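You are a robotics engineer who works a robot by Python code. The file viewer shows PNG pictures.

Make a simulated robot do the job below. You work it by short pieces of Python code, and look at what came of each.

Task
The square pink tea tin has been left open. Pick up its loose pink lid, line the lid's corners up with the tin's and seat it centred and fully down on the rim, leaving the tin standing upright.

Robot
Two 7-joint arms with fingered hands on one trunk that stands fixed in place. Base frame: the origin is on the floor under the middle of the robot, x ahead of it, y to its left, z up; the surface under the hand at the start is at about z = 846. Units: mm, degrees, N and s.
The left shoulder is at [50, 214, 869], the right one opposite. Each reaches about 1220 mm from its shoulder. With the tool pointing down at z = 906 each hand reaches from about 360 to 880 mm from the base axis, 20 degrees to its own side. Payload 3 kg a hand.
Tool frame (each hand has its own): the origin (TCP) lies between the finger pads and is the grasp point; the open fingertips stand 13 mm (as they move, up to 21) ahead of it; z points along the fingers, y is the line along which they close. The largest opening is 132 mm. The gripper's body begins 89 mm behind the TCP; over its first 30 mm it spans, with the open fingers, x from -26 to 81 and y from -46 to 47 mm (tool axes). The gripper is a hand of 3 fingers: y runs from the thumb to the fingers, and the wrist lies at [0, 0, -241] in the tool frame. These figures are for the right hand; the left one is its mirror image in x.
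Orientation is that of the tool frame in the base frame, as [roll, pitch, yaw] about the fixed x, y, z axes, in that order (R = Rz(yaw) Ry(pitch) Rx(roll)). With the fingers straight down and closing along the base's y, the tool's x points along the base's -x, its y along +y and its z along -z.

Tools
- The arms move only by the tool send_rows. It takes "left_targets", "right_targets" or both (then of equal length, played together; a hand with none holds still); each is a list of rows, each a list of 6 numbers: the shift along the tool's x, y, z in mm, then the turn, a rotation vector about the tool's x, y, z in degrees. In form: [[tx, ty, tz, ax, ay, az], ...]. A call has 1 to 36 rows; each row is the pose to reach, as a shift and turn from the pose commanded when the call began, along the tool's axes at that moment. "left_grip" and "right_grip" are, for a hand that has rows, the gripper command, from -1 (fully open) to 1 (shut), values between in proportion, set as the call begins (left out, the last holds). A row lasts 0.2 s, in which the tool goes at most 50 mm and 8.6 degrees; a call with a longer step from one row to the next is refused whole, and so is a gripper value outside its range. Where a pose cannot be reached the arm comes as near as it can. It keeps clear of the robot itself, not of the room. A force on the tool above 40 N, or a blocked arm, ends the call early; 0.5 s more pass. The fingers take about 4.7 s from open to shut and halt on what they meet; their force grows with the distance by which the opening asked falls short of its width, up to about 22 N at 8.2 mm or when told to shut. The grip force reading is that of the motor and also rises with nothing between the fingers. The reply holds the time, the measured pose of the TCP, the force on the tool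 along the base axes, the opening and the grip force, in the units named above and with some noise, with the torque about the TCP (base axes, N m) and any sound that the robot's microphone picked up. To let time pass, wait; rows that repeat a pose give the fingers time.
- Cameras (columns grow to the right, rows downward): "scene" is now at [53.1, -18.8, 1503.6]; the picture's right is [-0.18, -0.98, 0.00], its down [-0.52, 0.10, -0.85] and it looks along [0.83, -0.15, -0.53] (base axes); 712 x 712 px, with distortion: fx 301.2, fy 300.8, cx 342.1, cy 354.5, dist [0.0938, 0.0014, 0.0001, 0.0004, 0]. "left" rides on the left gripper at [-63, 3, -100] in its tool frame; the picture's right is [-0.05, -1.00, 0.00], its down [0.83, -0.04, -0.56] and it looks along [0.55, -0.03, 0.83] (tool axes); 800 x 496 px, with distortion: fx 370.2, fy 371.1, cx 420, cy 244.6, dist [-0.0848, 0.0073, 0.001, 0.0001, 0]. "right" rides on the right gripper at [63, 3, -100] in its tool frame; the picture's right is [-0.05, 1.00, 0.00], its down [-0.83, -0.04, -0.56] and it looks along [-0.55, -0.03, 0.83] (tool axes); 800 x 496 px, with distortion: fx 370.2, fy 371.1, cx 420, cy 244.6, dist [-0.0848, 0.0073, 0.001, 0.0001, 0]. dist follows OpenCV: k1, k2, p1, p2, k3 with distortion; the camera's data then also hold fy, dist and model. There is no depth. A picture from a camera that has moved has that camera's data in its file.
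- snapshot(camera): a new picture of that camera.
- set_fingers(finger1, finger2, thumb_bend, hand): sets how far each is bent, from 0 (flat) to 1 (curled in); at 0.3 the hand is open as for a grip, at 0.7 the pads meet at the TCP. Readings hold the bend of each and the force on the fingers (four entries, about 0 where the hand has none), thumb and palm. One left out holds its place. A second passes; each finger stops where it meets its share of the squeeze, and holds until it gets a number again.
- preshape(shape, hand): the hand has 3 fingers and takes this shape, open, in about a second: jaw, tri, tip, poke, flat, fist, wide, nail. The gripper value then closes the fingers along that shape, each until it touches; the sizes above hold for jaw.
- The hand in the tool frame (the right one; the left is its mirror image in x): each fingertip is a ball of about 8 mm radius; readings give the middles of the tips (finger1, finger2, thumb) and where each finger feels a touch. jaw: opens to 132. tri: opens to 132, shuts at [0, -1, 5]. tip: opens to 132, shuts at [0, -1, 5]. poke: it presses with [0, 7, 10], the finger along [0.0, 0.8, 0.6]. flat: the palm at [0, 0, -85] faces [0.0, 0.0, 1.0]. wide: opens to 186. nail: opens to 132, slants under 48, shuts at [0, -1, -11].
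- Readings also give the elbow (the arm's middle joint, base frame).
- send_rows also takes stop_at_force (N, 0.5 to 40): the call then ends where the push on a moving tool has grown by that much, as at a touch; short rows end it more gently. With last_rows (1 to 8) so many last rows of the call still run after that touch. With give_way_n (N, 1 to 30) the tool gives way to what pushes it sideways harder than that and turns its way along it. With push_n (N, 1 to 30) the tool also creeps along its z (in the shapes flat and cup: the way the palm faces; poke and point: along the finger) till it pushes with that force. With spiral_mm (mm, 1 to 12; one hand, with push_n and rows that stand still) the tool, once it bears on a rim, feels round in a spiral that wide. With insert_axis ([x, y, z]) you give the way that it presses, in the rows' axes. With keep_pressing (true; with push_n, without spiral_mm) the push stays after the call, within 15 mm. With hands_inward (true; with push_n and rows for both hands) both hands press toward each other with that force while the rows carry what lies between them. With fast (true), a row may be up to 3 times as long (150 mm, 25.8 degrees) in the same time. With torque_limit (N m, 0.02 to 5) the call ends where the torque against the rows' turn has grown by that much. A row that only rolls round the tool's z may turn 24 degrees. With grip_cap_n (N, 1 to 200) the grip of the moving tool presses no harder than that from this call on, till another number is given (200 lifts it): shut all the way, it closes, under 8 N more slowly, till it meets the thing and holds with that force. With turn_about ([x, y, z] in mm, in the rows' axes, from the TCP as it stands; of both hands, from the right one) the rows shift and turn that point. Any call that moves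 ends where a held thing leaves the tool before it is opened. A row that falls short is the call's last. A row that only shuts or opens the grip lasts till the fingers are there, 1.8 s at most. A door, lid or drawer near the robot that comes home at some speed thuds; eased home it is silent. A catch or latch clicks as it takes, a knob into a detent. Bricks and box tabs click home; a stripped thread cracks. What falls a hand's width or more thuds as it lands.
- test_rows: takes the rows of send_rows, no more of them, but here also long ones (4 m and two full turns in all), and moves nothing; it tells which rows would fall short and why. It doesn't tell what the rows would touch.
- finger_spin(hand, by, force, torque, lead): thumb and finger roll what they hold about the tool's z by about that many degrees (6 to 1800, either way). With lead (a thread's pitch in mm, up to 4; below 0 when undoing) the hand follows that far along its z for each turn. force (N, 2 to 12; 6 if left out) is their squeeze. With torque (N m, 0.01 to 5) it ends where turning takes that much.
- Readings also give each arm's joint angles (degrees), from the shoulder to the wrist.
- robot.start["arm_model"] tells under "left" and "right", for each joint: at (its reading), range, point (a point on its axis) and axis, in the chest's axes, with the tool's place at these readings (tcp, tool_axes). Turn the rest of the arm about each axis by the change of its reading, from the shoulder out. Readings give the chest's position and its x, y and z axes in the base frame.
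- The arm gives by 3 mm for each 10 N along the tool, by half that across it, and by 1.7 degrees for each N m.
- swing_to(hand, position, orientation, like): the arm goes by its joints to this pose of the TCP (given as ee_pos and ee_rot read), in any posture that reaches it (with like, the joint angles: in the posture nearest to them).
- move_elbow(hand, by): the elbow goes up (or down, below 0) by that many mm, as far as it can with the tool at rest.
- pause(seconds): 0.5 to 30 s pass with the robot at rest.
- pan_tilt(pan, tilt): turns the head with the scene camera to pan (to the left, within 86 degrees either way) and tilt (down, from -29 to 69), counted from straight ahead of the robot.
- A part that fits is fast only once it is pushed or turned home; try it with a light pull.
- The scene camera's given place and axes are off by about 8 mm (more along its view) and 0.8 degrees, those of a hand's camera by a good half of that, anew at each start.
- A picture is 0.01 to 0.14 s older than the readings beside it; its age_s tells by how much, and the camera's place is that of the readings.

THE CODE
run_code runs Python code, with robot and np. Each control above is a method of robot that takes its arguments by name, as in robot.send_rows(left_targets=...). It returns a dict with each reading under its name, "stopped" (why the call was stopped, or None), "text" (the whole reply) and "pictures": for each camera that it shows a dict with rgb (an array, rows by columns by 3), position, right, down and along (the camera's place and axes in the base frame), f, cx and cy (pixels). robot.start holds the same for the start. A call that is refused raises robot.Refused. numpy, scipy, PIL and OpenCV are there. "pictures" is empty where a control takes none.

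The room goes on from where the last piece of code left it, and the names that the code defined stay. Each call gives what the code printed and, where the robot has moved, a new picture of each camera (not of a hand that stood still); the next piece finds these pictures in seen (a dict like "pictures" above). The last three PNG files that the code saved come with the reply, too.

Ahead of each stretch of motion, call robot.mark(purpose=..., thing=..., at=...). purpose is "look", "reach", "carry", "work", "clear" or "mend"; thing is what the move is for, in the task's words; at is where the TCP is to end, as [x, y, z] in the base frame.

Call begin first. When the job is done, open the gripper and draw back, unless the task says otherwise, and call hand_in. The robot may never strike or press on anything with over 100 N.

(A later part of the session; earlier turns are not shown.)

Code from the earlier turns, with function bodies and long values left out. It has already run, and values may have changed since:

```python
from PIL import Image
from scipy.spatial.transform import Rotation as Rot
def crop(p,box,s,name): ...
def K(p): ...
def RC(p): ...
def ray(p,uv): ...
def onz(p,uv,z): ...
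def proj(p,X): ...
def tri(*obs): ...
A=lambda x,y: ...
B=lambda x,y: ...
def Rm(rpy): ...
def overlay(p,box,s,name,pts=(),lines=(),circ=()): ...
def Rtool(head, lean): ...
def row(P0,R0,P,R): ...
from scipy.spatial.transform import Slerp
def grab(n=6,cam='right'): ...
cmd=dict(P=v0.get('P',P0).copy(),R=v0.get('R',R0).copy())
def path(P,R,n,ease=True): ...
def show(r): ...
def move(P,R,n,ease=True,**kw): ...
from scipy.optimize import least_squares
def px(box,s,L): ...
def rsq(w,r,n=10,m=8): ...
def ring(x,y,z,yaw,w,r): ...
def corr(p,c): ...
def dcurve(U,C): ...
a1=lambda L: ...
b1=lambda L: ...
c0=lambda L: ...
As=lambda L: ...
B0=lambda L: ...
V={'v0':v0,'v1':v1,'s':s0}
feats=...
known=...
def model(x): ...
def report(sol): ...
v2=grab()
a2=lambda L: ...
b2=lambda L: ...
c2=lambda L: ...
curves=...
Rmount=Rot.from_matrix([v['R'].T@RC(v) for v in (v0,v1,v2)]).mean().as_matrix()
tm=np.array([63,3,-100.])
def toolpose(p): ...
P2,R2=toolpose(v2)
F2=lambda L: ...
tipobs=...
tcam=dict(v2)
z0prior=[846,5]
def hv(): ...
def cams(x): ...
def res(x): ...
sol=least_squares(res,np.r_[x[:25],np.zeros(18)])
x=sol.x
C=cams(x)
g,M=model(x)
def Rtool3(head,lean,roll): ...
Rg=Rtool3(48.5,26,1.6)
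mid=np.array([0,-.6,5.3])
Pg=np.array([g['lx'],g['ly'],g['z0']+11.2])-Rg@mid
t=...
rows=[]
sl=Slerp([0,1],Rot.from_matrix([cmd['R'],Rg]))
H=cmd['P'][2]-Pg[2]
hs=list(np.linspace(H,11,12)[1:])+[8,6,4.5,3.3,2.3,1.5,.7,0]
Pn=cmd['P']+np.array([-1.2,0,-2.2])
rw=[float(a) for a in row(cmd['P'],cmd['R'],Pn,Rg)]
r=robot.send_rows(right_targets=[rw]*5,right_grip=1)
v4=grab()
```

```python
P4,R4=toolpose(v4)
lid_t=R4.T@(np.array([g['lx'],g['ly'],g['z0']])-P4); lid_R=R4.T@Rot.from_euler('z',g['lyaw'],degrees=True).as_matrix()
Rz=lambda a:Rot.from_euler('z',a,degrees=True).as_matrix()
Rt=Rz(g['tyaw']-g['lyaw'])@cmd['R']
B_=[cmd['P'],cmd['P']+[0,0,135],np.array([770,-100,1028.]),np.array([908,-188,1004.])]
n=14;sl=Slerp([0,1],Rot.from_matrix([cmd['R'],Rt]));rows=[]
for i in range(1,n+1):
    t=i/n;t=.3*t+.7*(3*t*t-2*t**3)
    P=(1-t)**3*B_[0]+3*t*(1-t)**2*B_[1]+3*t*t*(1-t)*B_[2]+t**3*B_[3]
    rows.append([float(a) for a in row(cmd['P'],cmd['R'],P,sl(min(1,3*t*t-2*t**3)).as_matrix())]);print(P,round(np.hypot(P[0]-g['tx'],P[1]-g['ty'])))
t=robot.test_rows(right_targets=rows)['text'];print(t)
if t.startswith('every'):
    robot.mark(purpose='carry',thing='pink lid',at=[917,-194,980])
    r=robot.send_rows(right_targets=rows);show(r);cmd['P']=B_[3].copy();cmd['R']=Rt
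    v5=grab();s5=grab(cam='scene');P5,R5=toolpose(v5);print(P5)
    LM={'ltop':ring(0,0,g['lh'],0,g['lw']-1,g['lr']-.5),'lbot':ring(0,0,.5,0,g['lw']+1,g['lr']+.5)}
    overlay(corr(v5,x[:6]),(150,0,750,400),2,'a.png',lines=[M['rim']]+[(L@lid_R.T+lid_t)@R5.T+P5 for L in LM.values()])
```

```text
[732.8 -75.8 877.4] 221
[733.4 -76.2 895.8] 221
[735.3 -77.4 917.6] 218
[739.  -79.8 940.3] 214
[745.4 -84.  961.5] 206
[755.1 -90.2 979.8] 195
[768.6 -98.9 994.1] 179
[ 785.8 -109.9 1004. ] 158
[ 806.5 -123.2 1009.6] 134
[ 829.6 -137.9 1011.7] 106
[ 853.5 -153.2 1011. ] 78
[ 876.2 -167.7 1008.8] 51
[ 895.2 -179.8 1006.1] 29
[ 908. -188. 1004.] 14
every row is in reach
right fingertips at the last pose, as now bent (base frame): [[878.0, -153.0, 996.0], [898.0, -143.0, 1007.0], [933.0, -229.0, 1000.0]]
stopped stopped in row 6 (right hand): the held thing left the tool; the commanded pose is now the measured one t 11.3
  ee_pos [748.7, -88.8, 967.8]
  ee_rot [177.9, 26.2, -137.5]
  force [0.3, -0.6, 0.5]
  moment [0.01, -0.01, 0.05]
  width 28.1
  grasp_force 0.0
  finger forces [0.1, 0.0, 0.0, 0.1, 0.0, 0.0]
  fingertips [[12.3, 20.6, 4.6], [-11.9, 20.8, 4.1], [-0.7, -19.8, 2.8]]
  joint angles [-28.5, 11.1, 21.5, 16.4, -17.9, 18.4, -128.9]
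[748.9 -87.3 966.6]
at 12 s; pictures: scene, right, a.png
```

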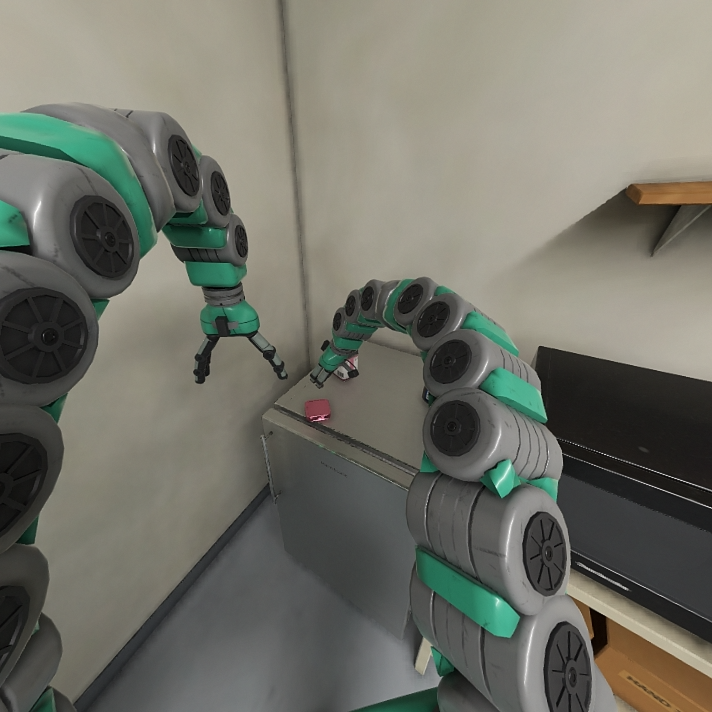

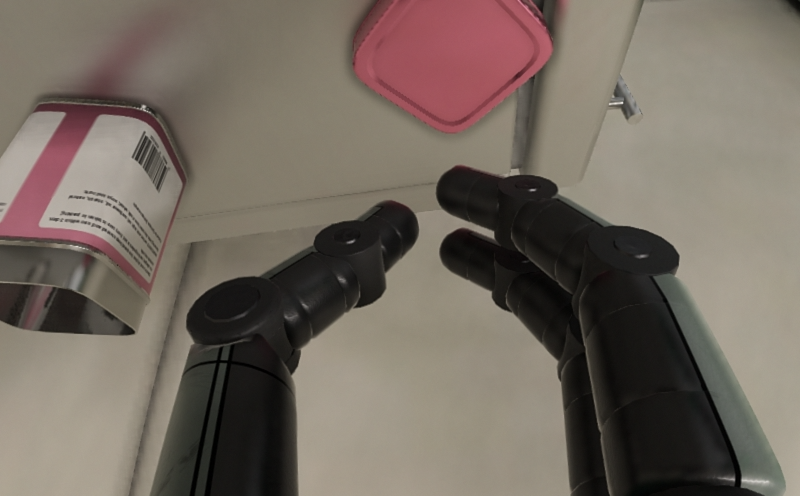

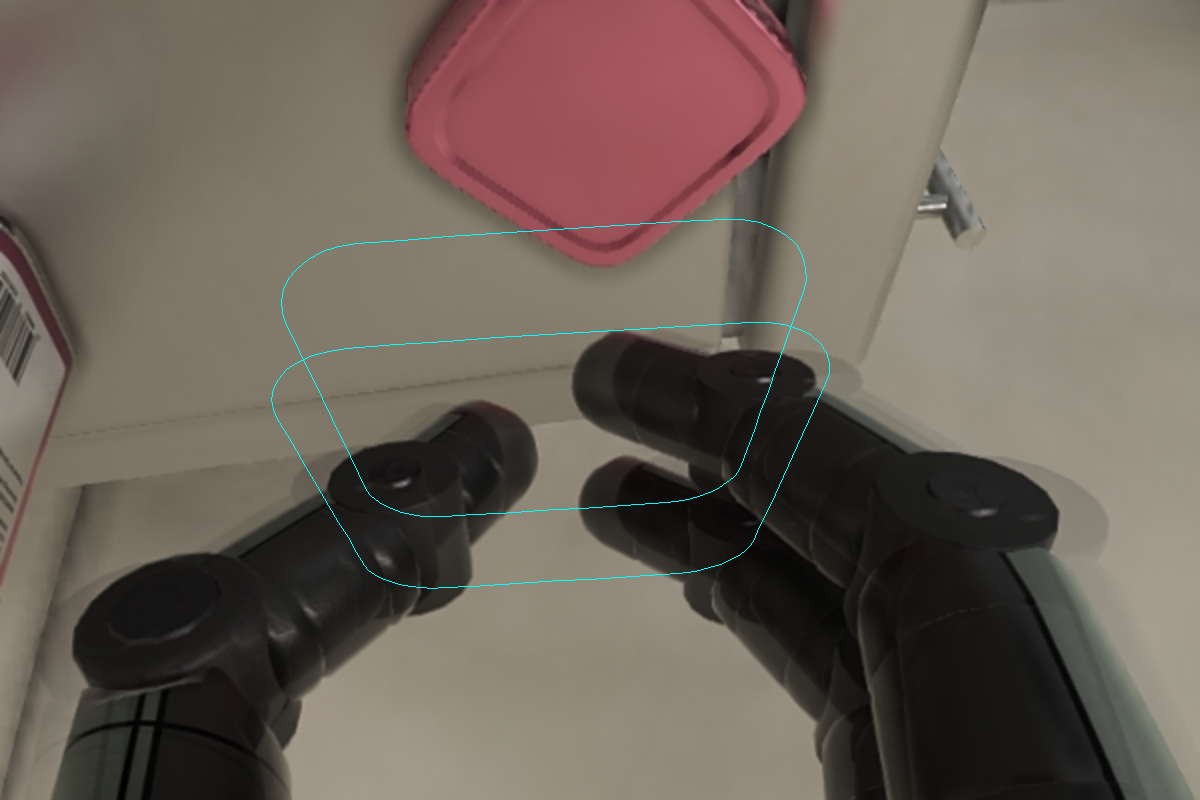

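```python
print(r['text'].split('right_ee_pos')[1])
v5=grab();P5,R5=toolpose(v5);print(P5)
cmd['P']=P5.copy();cmd['R']=R5.copy()
t4=np.array([[11.6,46.1,6.2],[-11.0,44.7,4.7],[-0.6,-46.7,3.9]])
print([lid_R.T@(t-lid_t) for t in t4])
def gam(p,gm=.55):
    q=dict(p);q['rgb']=(255*(np.clip(p['rgbf'],0,255)/255)**gm).astype(np.uint8);return q
overlay(gam(corr(v4,x[:6])),(500,140,680,310),6,'a.png',circ=[(P4+R4@t,8) for t in t4])
crop(gam(v5,.8),(340,0,570,145),5,'b.png')
crop(gam(v5,.8),(0,85,200,345),5,'c.png')
```

```text
: [748.7, -88.8, 967.8]
right_ee_rot: [177.9, 26.2, -137.5]
right_force: [0.3, -0.6, 0.5]
right_moment: [0.01, -0.01, 0.05]
right_width: 28.1
right_grasp_force: 0.0
right_shape: jaw
right_bend: [0.63, 0.63, 0.62]
right_finger forces: [0.1, 0.0, 0.0, 0.1, 0.0, 0.0]
right_fingertips: [[12.3, 20.6, 4.6], [-11.9, 20.8, 4.1], [-0.7, -19.8, 2.8]]
right_joint angles: [-28.5, 11.1, 21.5, 16.4, -17.9, 18.4, -128.9]
right_elbow: [436.4, -238.2, 1314.3]
right joints allow a turn about the tool's z of: [320.0, -40.0]
chest position: [0.4, 0.7, 953.0]
chest axes: [[1.0, 0.0, 0.0], [0.0, 1.0, 0.0], [0.0, 0.0, 1.0]]
head pan, tilt: [-10.3, 32.2]
stopped in row 6 (right hand): the held thing left the tool; the commanded pose is now the measured one
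[748.9 -87.3 966.6]
[array([-11.3,  47.2,   5.9]), array([ 8.3, 45.6, 17.2]), array([ -1.2, -45.7,  10.8])]
at 12 s; pictures: a.png, b.png, c.png
```

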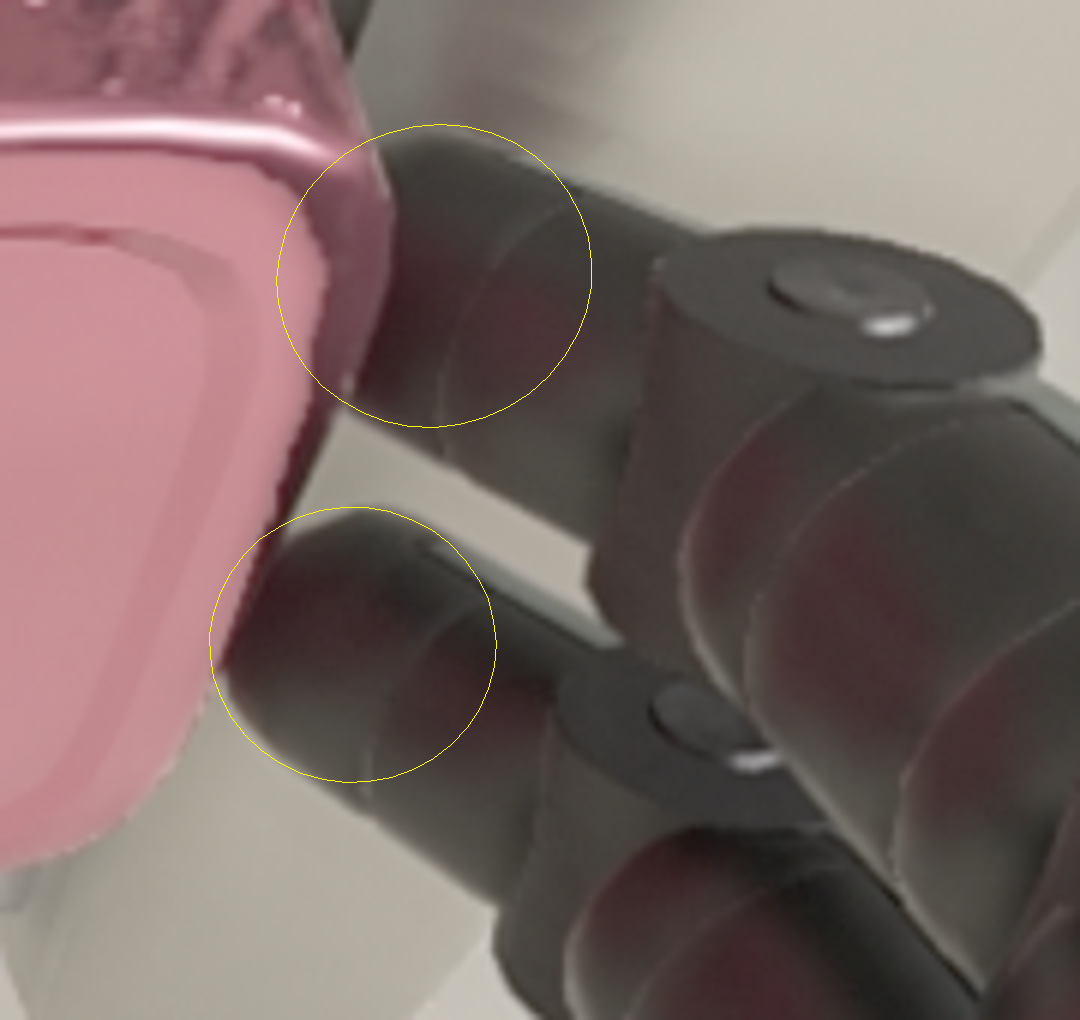

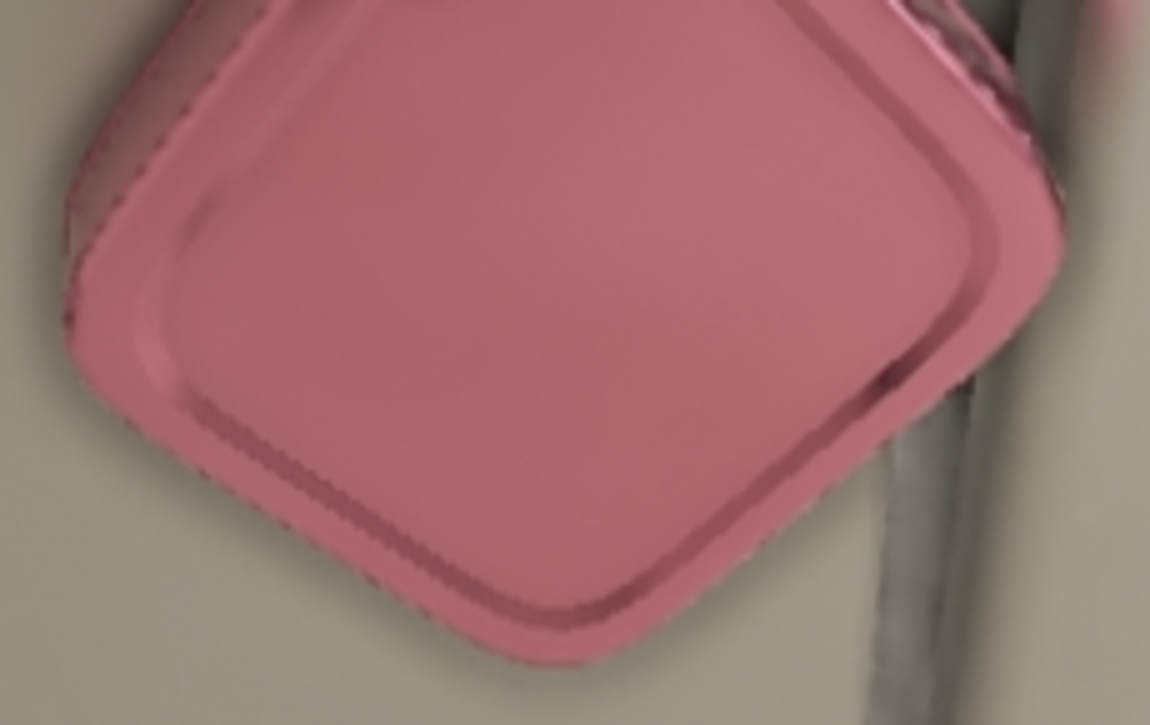

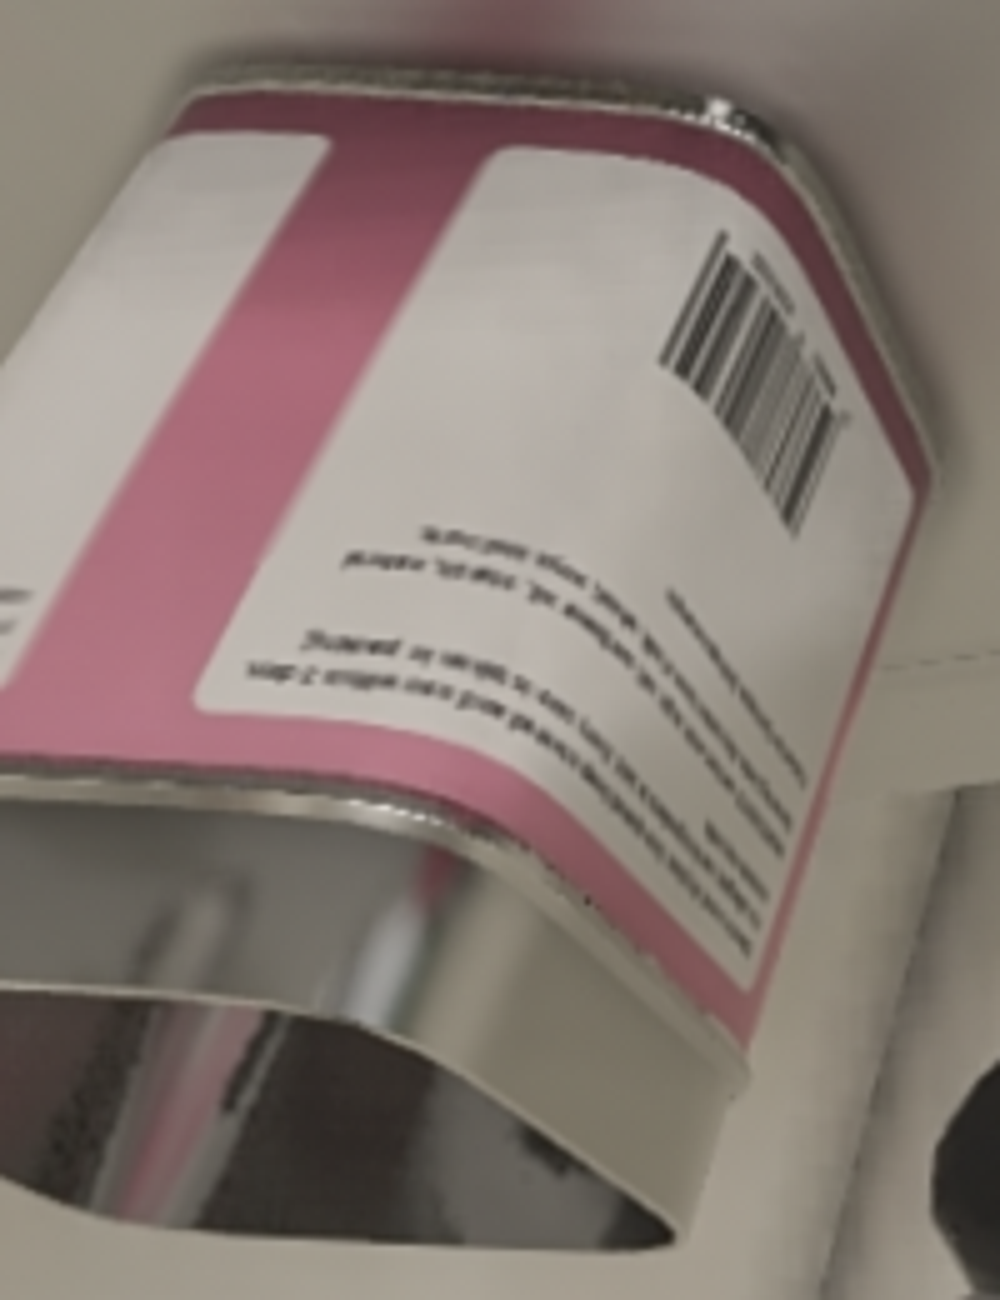

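```python
V['v5']=v5
b5=lambda L:px((340,0),5,L);c5=lambda L:px((0,85),5,L)
curves+=[('v5','rim',c5([(5,985),(120,990),(250,1000),(350,1020),(430,1058),(550,1140),(650,1212),(678,1240),(620,1252),(450,1248),(280,1237),(130,1224),(60,1205),(5,1182)])),
('v5','tbot',c5([(250,61),(400,68),(560,80),(690,94),(765,120),(830,225),(900,365)]))]
for i,u in enumerate([(333,138),(494,145),(190,710),None,(796,537),(659,363),(342,561),(244,670)]):
    if u: feats[i]['v5']=c5([u])[0]
sol=least_squares(res,np.r_[x,np.zeros(6)]);x=sol.x;report(sol);C=cams(x);g,M=model(x)
U=b5([(260,15),(170,135),(85,255),(66,325),(90,385),(200,473),(370,580),(490,650),(555,667),(630,642),(760,547),(880,452),(1010,335),(1063,250),(1045,175),(985,95),(915,20)])
s_=least_squares(lambda q:dcurve(U,proj(C['v5'],ring(q[0],q[1],g['z0']+g['lh'],q[2],g['lw']-1,g['lr']-.5))),[740,-75,85]);print(s_.x,s_.fun)
lid2=s_.x
overlay(C['s'] | {'rgb':seen['scene']['rgb']},(280,380,360,440),10,'a.png',lines=[ring(*lid2[:2],g['z0']+g['lh'],lid2[2],g['lw']-1,g['lr']-.5)])
```

```text
rms 0.673529101458439 hand [-2.75, 0.79, -0.79, 0.09, 0.04, -0.07] [0.62, 0.52, 0.87, 0.09, 0.14, 0.12] scene [  4.8  -0.6 -23.9  -0.6   0.1   0.2]
{'tx': (920.3, 1.3), 'ty': (-193.7, 1.1), 'tz': (964.5, 0.8), 'tyaw': (29.5, 0.4), 'tw': (71.3, 0.4), 'tr': (11.7, 0.7), 'z0': (850.6, 1.0), 'lx': (735.9, 0.8), 'ly': (-74.4, 0.9), 'lyaw': (48.5, 0.3), 'lw': (76.1, 0.3), 'lr': (13.7, 0.3), 'lh': (17.8, 0.2)}
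[739.4 -71.6  90. ] [ 1.1  0.6 -0.3 -0.2 -0.4  0.9  0.7 -0.3  0.  -0.5  1.   1.5 -0.2  0.2
 -0.7  0.7  0.4]
at 12 s; pictures: a.png
```

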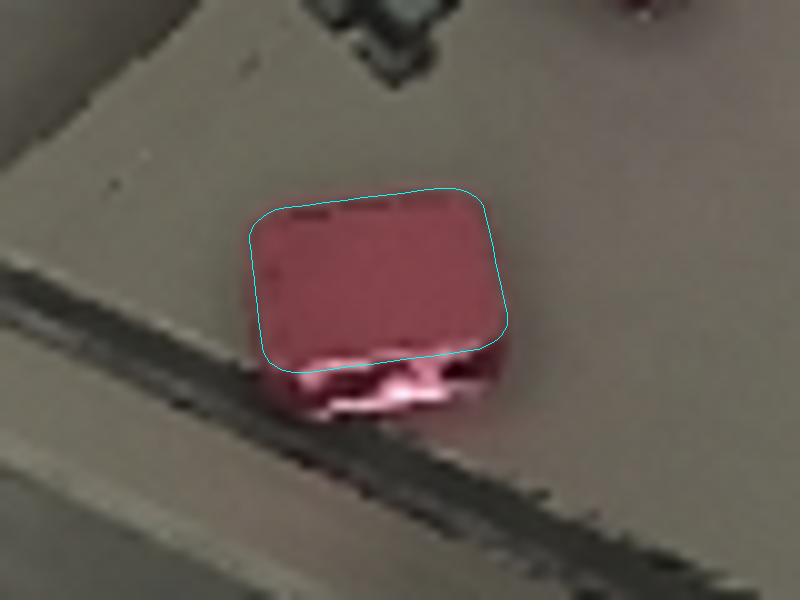

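```python
f1=np.array([11.9,46.2,6.1]);th=np.array([-.4,-46.7,4.2]);d=f1-th;d/=np.linalg.norm(d);mid=(f1+th)/2
ax=np.cross(d,[0,1,0]);Aal=Rot.from_rotvec(ax/np.linalg.norm(ax)*np.arcsin(np.linalg.norm(ax))).as_matrix()
Rp=lambda head,lean:Rtool(head,lean)@Aal
LEAN=28
Rg=Rp(0,LEAN);Pg=np.array([lid2[0],lid2[1],g['z0']+9.0])-Rg@mid
print(Pg,[Pg+Rg@np.array(t)-[lid2[0],lid2[1],g['z0']] for t in(f1,[-12,54,6.5],th)])
Rh=Rp(g['tyaw'],LEAN)
for dx in(0,12,20):
    Ph=np.array([g['tx']+dx,g['ty'],g['tz']+25])-Rh@mid
    t=robot.test_rows(right_targets=[row(cmd['P'],cmd['R'],Pg,Rg),row(cmd['P'],cmd['R'],[800,-120,1000],Rp(15,LEAN)),row(cmd['P'],cmd['R'],Ph,Rh)])['text'];print(dx,t[:150])
    if dx==12: ok=t.startswith('every')
if ok:
    robot.mark(purpose='mend',thing='pink lid',at=Pg.round(1).tolist())
    r=move(Pg+[0,0,32],Rg,13,right_grip=-0.42,grip_cap_n=7)
    v6=grab();P6,R6=toolpose(v6);print(P6,cmd['P'],Rot.from_matrix(R6@Rg.T).as_rotvec(degrees=True))
    L2=[ring(*lid2[:2],g['z0']+g['lh'],lid2[2],g['lw']-1,g['lr']-.5),ring(*lid2[:2],g['z0']+.5,lid2[2],g['lw']+1,g['lr']+.5)]
    overlay(corr(v6,x[:6]),(150,0,750,400),2,'a.png',lines=L2,circ=[(P6+R6@np.array(t),8) for t in r['right_fingertips']])
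```

```text
[742.  -72.2 866.8] [array([ 0. , 46.9,  9. ]), array([22. , 51.5, 20.4]), array([  0. , -46.9,   9. ])]
0 every row is in reach
right fingertips at the last pose, as now bent (base frame): [[911.0, -187.0, 987.0], [931.0, -179.0, 998.0], [929.0, -203.0, 99
12 every row is in reach
right fingertips at the last pose, as now bent (base frame): [[923.0, -187.0, 987.0], [943.0, -179.0, 998.0], [941.0, -203.0, 99
20 right hand would fall short: row 3 (row 3: the arm can't take that pose from this posture; short by 7.0 mm and 1.0 degrees; no clear posture reaches t
stopped None t 15.0
  ee_pos [741.9, -72.0, 900.4]
  ee_rot [175.1, 27.8, 171.7]
  force [-0.3, -0.1, 0.5]
  moment [0.03, 0.02, 0.03]
  width 91.2
  grasp_force 0.0
  finger forces [0.0, 0.0, 0.0, 0.1, 0.0, 0.1]
  fingertips [[12.2, 55.5, 5.1], [-12.1, 54.6, 5.8], [0.4, -55.6, 4.3]]
  joint angles [-12.0, 11.6, -2.4, 23.3, -5.8, 8.2, -62.6]
[741.5 -71.4 901.4] [742.  -72.2 898.8] [-0.2 -0.   0.1]
at 15 s; pictures: scene, right, a.png
```

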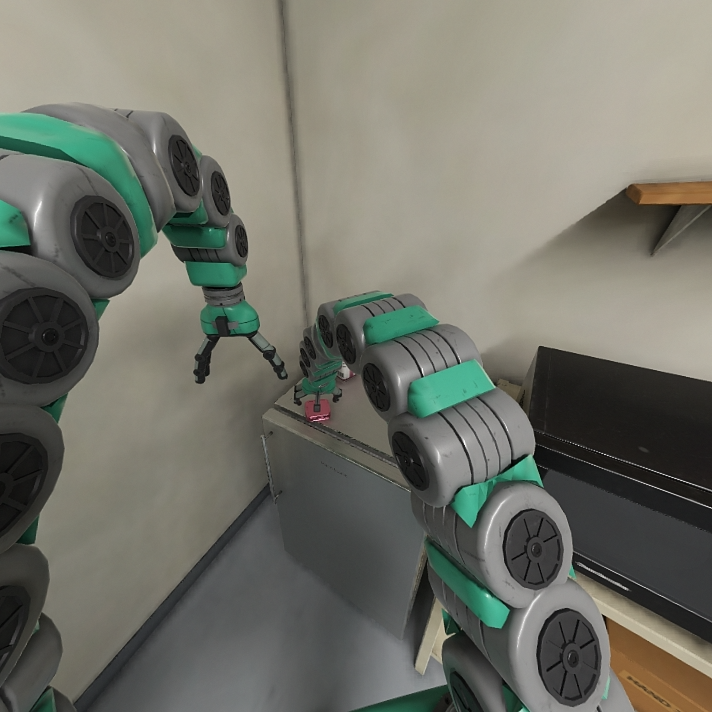

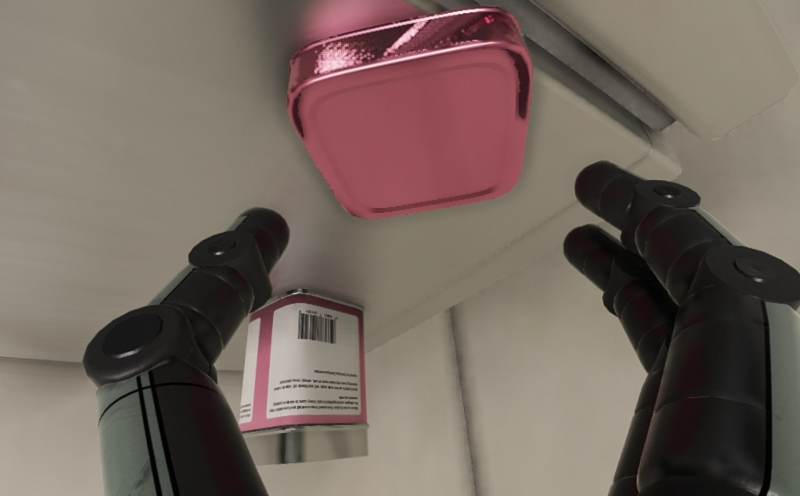

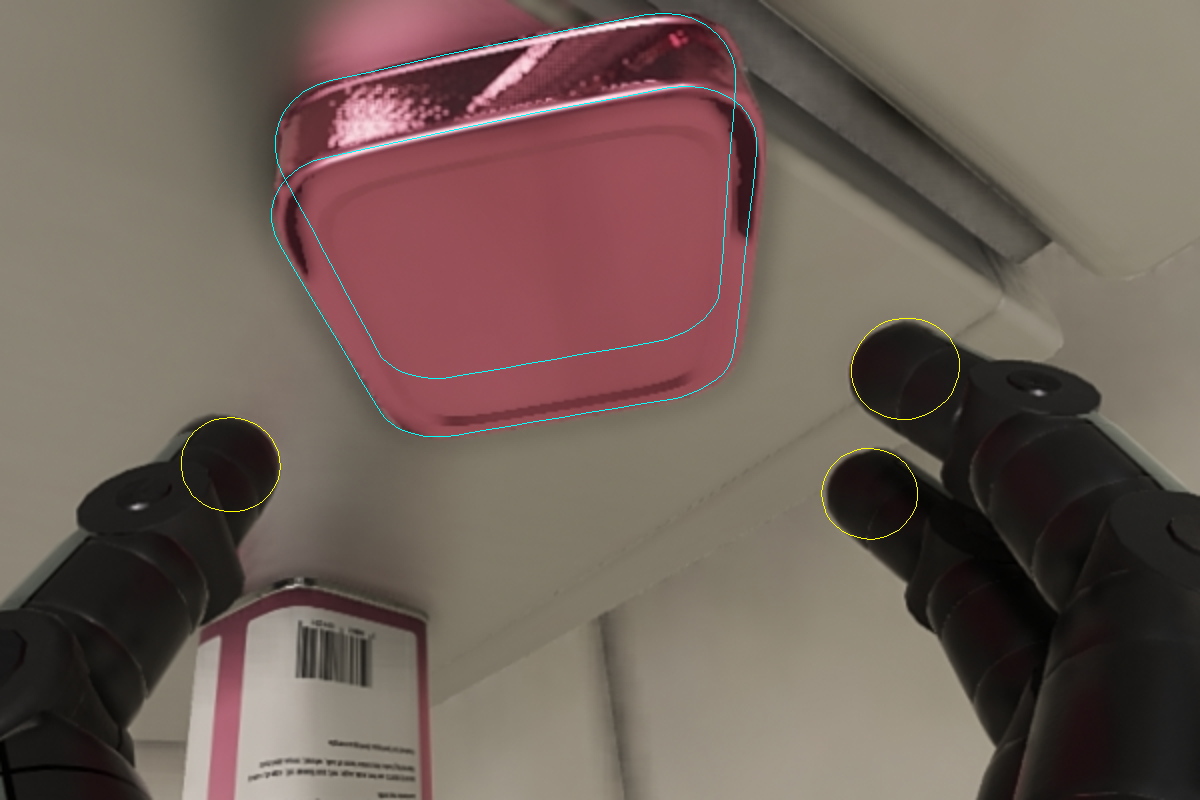

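```python
cmd['P']=cmd['P']+np.array([-.4,.6,2.3])
Pg=Pg+np.array([0,.9,0])
def linrows(P,fs,R=None):
    R=cmd['R'] if R is None else R
    sl=Slerp([0,1],Rot.from_matrix([cmd['R'],R]))
    return [[float(a) for a in row(cmd['P'],cmd['R'],cmd['P']+(np.array(P)-cmd['P'])*f,sl(f).as_matrix())] for f in fs]
r=robot.send_rows(right_targets=linrows(Pg,[.14,.28,.42,.56,.69,.79,.87,.92,.955,.98,1]),stop_at_force=2.5);show(r);cmd['P']=Pg.copy()
v7=grab();P7,R7=toolpose(v7);print(P7,Pg)
overlay(corr(v7,x[:6]),(150,0,750,400),2,'a.png',lines=L2,circ=[(P7+R7@np.array(t),8) for t in r['right_fingertips']])
if r['stopped'] is None and abs(P7[2]-Pg[2])<1.3:
    r=robot.set_fingers(finger1=0.53,thumb_bend=0.53,hand='right');print(r['text'].split('right_ee_pos')[1])
    v8=grab();P8,R8=toolpose(v8);print(P8)
    overlay(corr(v8,x[:6]),(150,0,750,400),2,'b.png',lines=L2,circ=[(P8+R8@np.array(t),8) for t in r['right_fingertips']])
```

```text
stopped stopped in row 10 (right hand): the force on the tool changed by as much as was asked; the commanded pose now lies on the row's line, as far along as the tool got t 17.5
  ee_pos [742.2, -71.6, 868.5]
  ee_rot [175.3, 27.7, 171.9]
  force [-0.2, 0.5, 0.5]
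  moment [-0.02, 0.02, -0.01]
  width 91.2
  grasp_force 0.1
  finger forces [0.0, 0.0, 0.1, 0.0, 0.4, 0.0]
  fingertips [[12.2, 55.5, 5.1], [-12.1, 54.6, 5.8], [0.4, -55.6, 4.3]]
  joint angles [-11.6, 12.4, -2.9, 23.8, -5.9, 6.8, -61.7]
[743.4 -72.  869.4] [742.  -71.3 866.8]
at 17 s; pictures: scene, right, a.png
```

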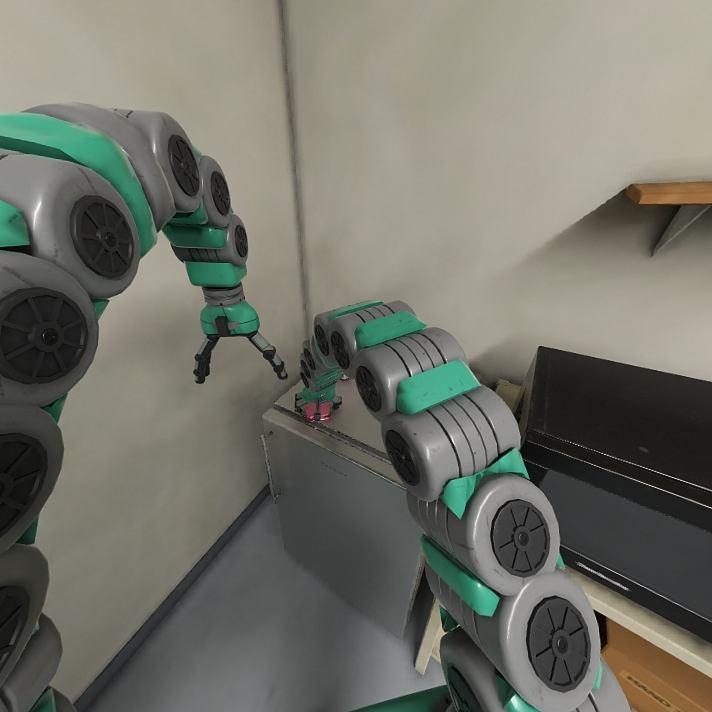

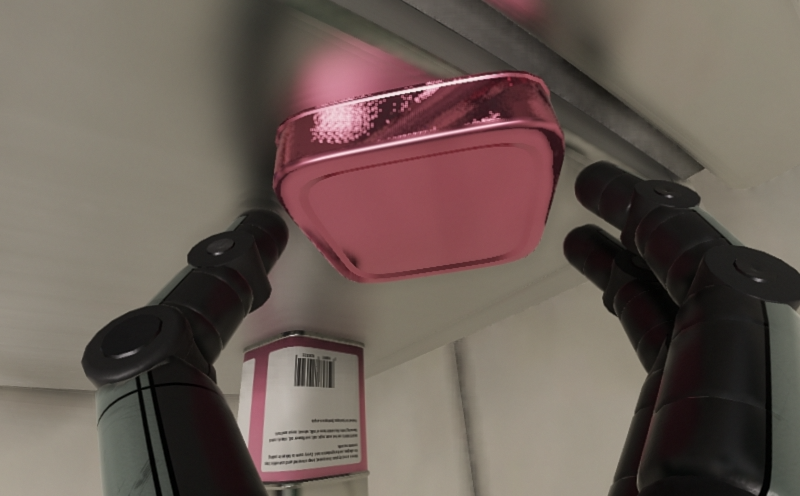

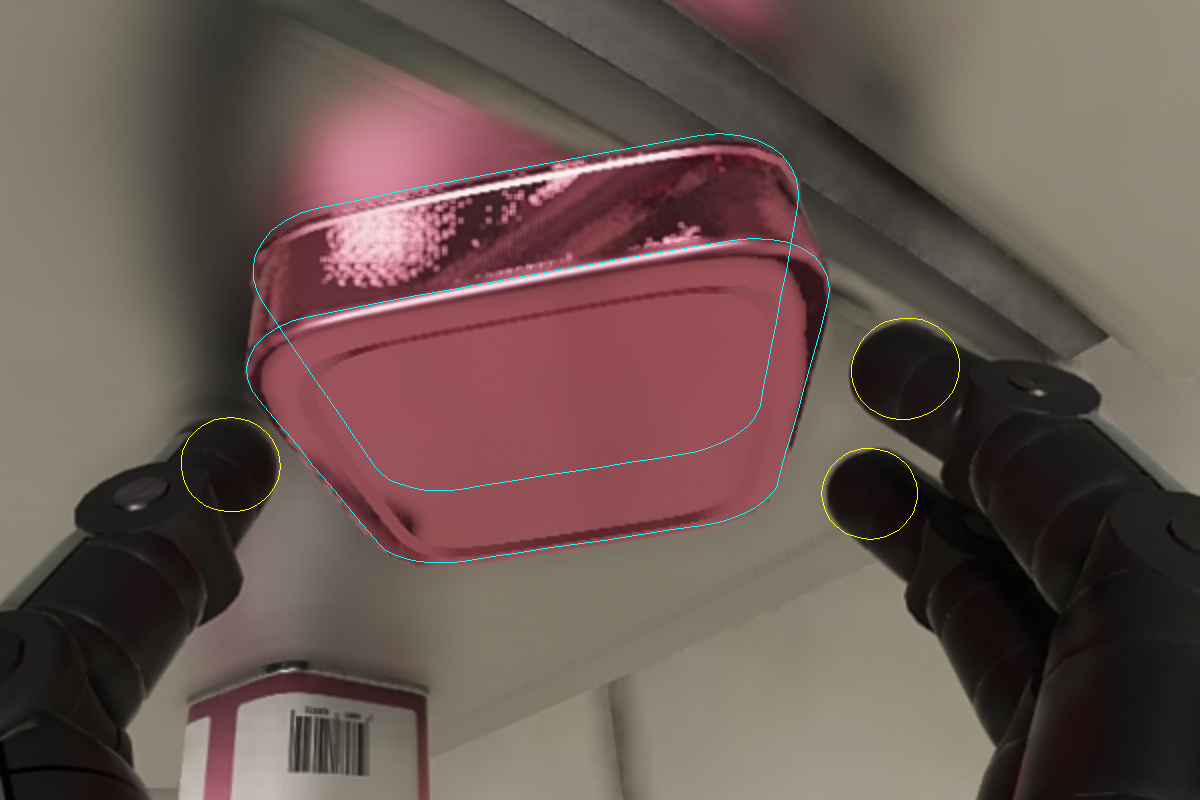

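```python
cmd['P']=np.array([742.3,-71.5,868.5])
r=robot.set_fingers(finger1=0.53,thumb_bend=0.53,hand='right');print(r['text'].split('right_ee_pos')[1])
v8=grab();P8,R8=toolpose(v8);print(P8)
overlay(corr(v8,x[:6]),(150,0,750,400),2,'b.png',lines=L2,circ=[(P8+R8@np.array(t),8) for t in r['right_fingertips']])
```

```text
: [742.2, -71.4, 868.9]
right_ee_rot: [175.3, 27.7, 171.9]
right_force: [0.0, 0.8, 1.6]
right_mean force: [0.01, -0.26, 1.36]
right_moment: [-0.05, 0.01, 0.01]
right_width: 81.0
right_grasp_force: 2.7
right_shape: fingers
right_bend: [0.47, 0.42, 0.44]
right_finger forces: [2.0, 0.1, 0.0, 0.0, 2.8, 0.1]
right_fingertips: [[12.0, 45.9, 5.6], [-12.1, 54.6, 5.8], [-0.2, -50.0, 5.0]]
right_touch: [[11.5, 38.3, 6.6], -, [3.5, -48.0, 9.5]]
right_joint angles: [-11.6, 12.4, -3.0, 23.8, -5.9, 6.8, -61.7]
right_elbow: [435.3, -104.9, 1293.1]
chest position: [0.4, 0.7, 953.0]
chest axes: [[1.0, 0.0001, 0.0], [-0.0001, 1.0, 0.0], [0.0, 0.0, 1.0]]
head pan, tilt: [-10.3, 32.2]
[743.4 -71.9 869.7]
at 18 s; pictures: scene, right, b.png
```

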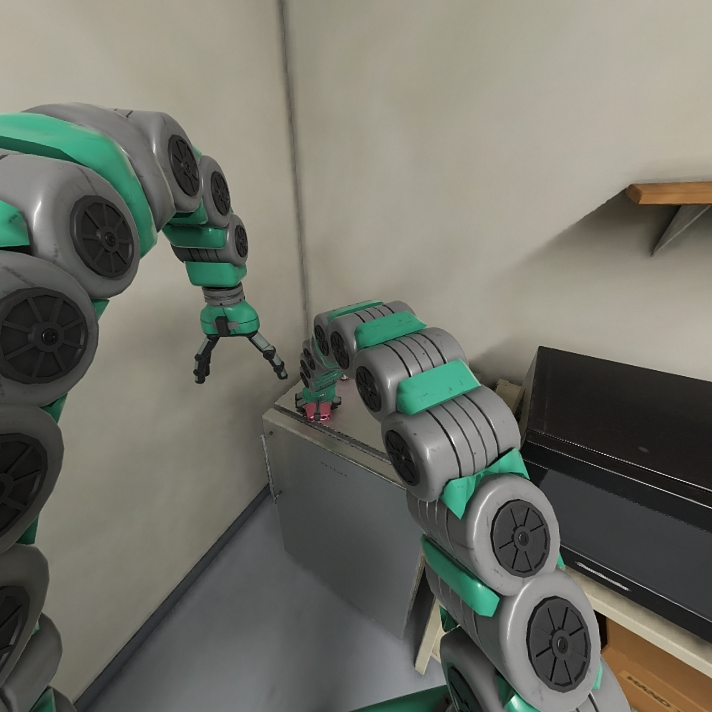

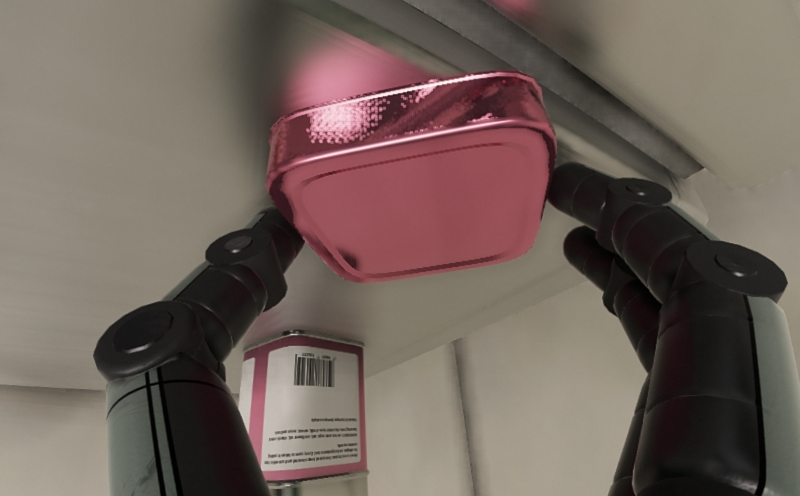

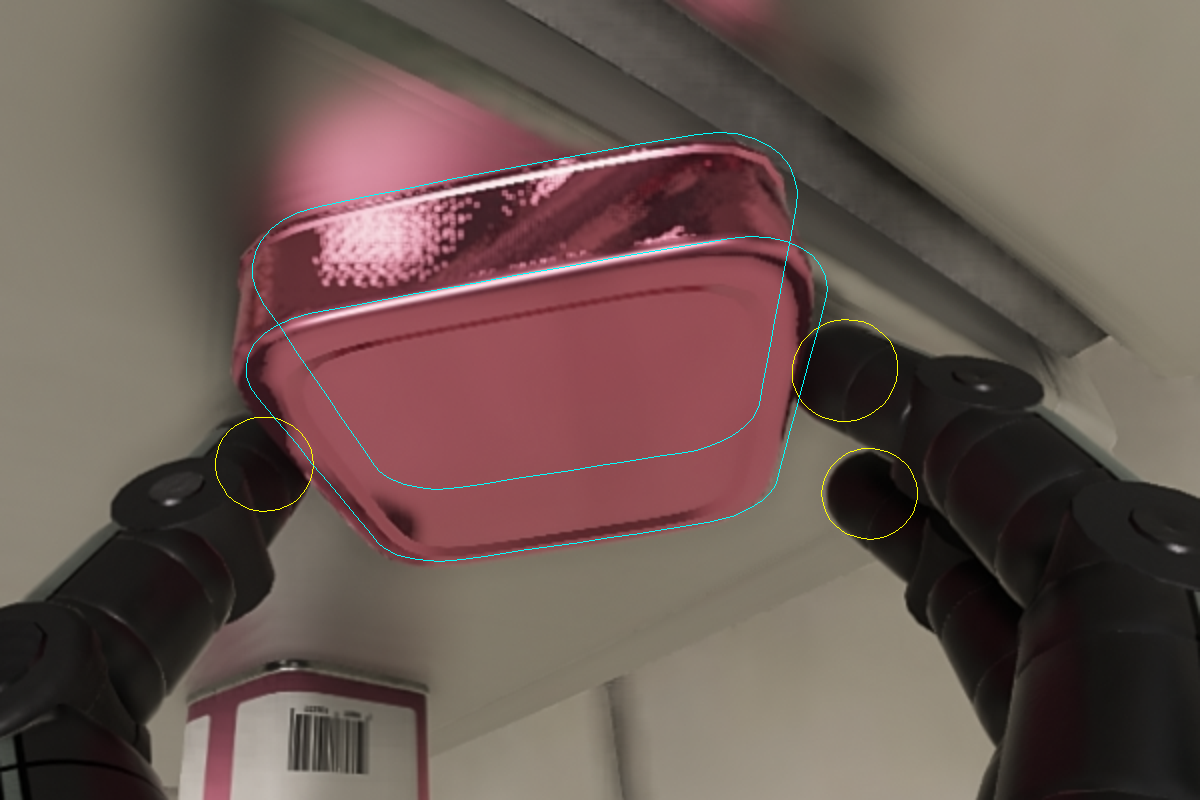

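```python
robot.mark(purpose='carry',thing='pink lid',at=[923,-192,985])
Pn=cmd['P']+[0,0,9]
r=robot.send_rows(right_targets=linrows(Pn,[.1,.3,.6,1]),grip_cap_n=14);cmd['P']=Pn;print(r['stopped'],r['text'].split('right_ee_pos')[1])
v9=grab();P9,R9=toolpose(v9);print(P9)
im=np.concatenate([v8['rgb'][50:310,230:620],v9['rgb'][50:310,230:620]],0);Image.fromarray(im).resize((390*2,520*2),Image.BICUBIC).save('a.png')
```

```text
None : [742.3, -72.3, 877.9]
right_ee_rot: [175.0, 27.6, 171.8]
right_force: [-0.5, 0.7, -0.2]
right_moment: [0.0, 0.05, 0.0]
right_width: 81.0
right_grasp_force: 2.0
right_shape: fingers
right_bend: [0.48, 0.42, 0.45]
right_finger forces: [1.8, 0.0, 0.0, 0.1, 1.7, 0.1]
right_fingertips: [[12.0, 45.9, 5.6], [-12.1, 54.6, 5.8], [0.2, -50.8, 5.0]]
right_touch: [[10.7, 38.3, 6.0], -, [0.8, -43.5, 5.0]]
right_joint angles: [-11.8, 12.1, -2.6, 23.7, -6.0, 7.1, -62.0]
right_elbow: [430.9, -111.1, 1301.0]
right joints allow a turn about the tool's z of: [260.0, -140.0]
chest position: [0.4, 0.7, 953.0]
chest axes: [[1.0, 0.0, 0.0], [0.0, 1.0, 0.0], [0.0, 0.0, 1.0]]
head pan, tilt: [-10.3, 32.2]
[741.9 -71.2 876.5]
at 20 s; pictures: scene, right, a.png
```

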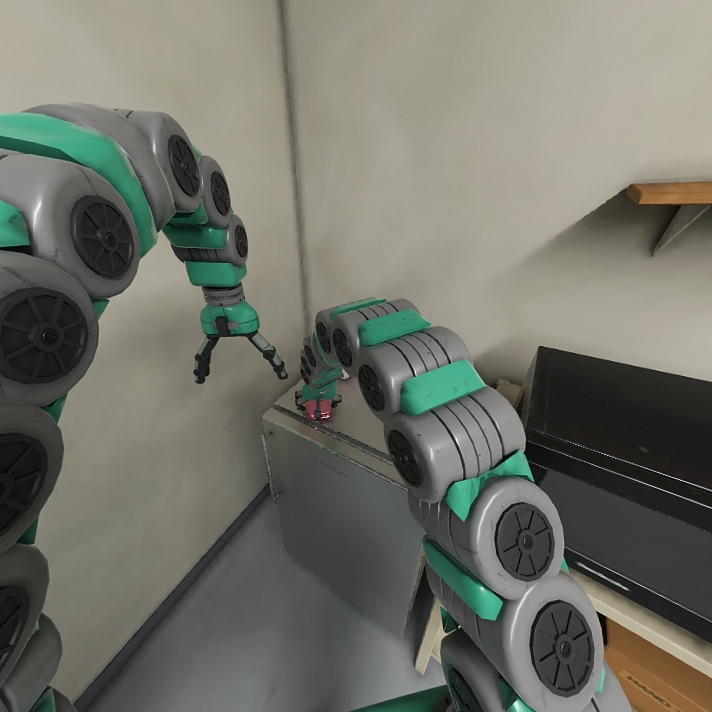

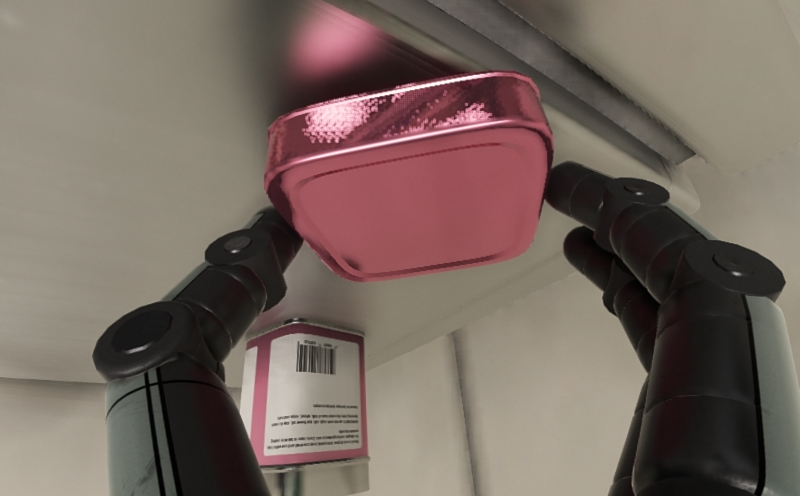

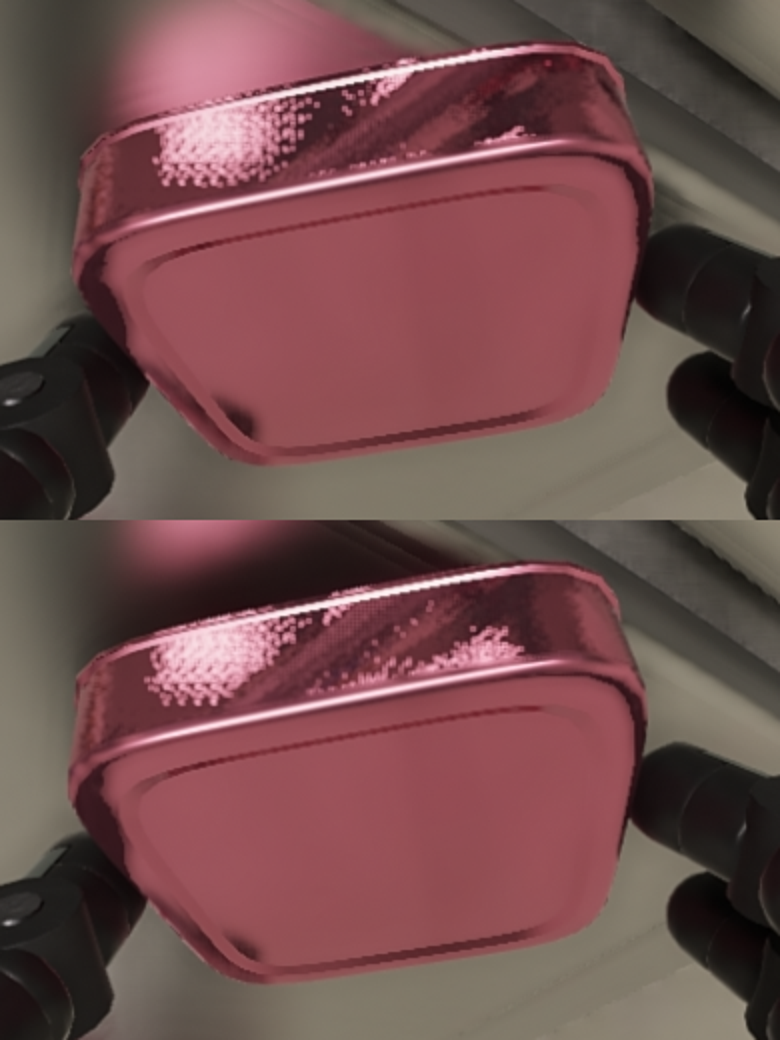

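```python
r=robot.set_fingers(finger1=0.54,thumb_bend=0.54,hand='right');print(r['stopped'],r['text'].split('right_ee_pos')[1])
v10=grab();P10,R10=toolpose(v10);print(P10)
im=np.concatenate([v9['rgb'][50:310,230:620],v10['rgb'][50:310,230:620]],0);Image.fromarray(im).resize((390*2,520*2),Image.BICUBIC).save('a.png')
```

```text
None : [742.4, -72.3, 878.1]
right_ee_rot: [175.2, 27.7, 171.8]
right_force: [0.4, -0.2, 0.4]
right_mean force: [-0.11, 0.08, 0.18]
right_moment: [0.0, 0.0, 0.03]
right_width: 78.7
right_grasp_force: 7.4
right_shape: fingers
right_bend: [0.47, 0.42, 0.46]
right_finger forces: [7.4, 0.0, 0.1, 0.0, 7.4, 0.1]
right_fingertips: [[12.4, 45.5, 5.3], [-12.1, 54.6, 5.8], [0.5, -46.8, 5.9]]
right_touch: [[11.3, 40.9, 4.8], -, [0.9, -40.1, 6.1]]
right_joint angles: [-11.8, 12.1, -2.6, 23.7, -6.0, 7.1, -62.0]
right_elbow: [430.9, -111.1, 1301.0]
chest position: [0.4, 0.7, 953.0]
chest axes: [[1.0, 0.0, 0.0], [0.0, 1.0, 0.0], [0.0, 0.0, 1.0]]
head pan, tilt: [-10.3, 32.2]
[742.  -71.3 876.7]
at 21 s; pictures: scene, a.png
```

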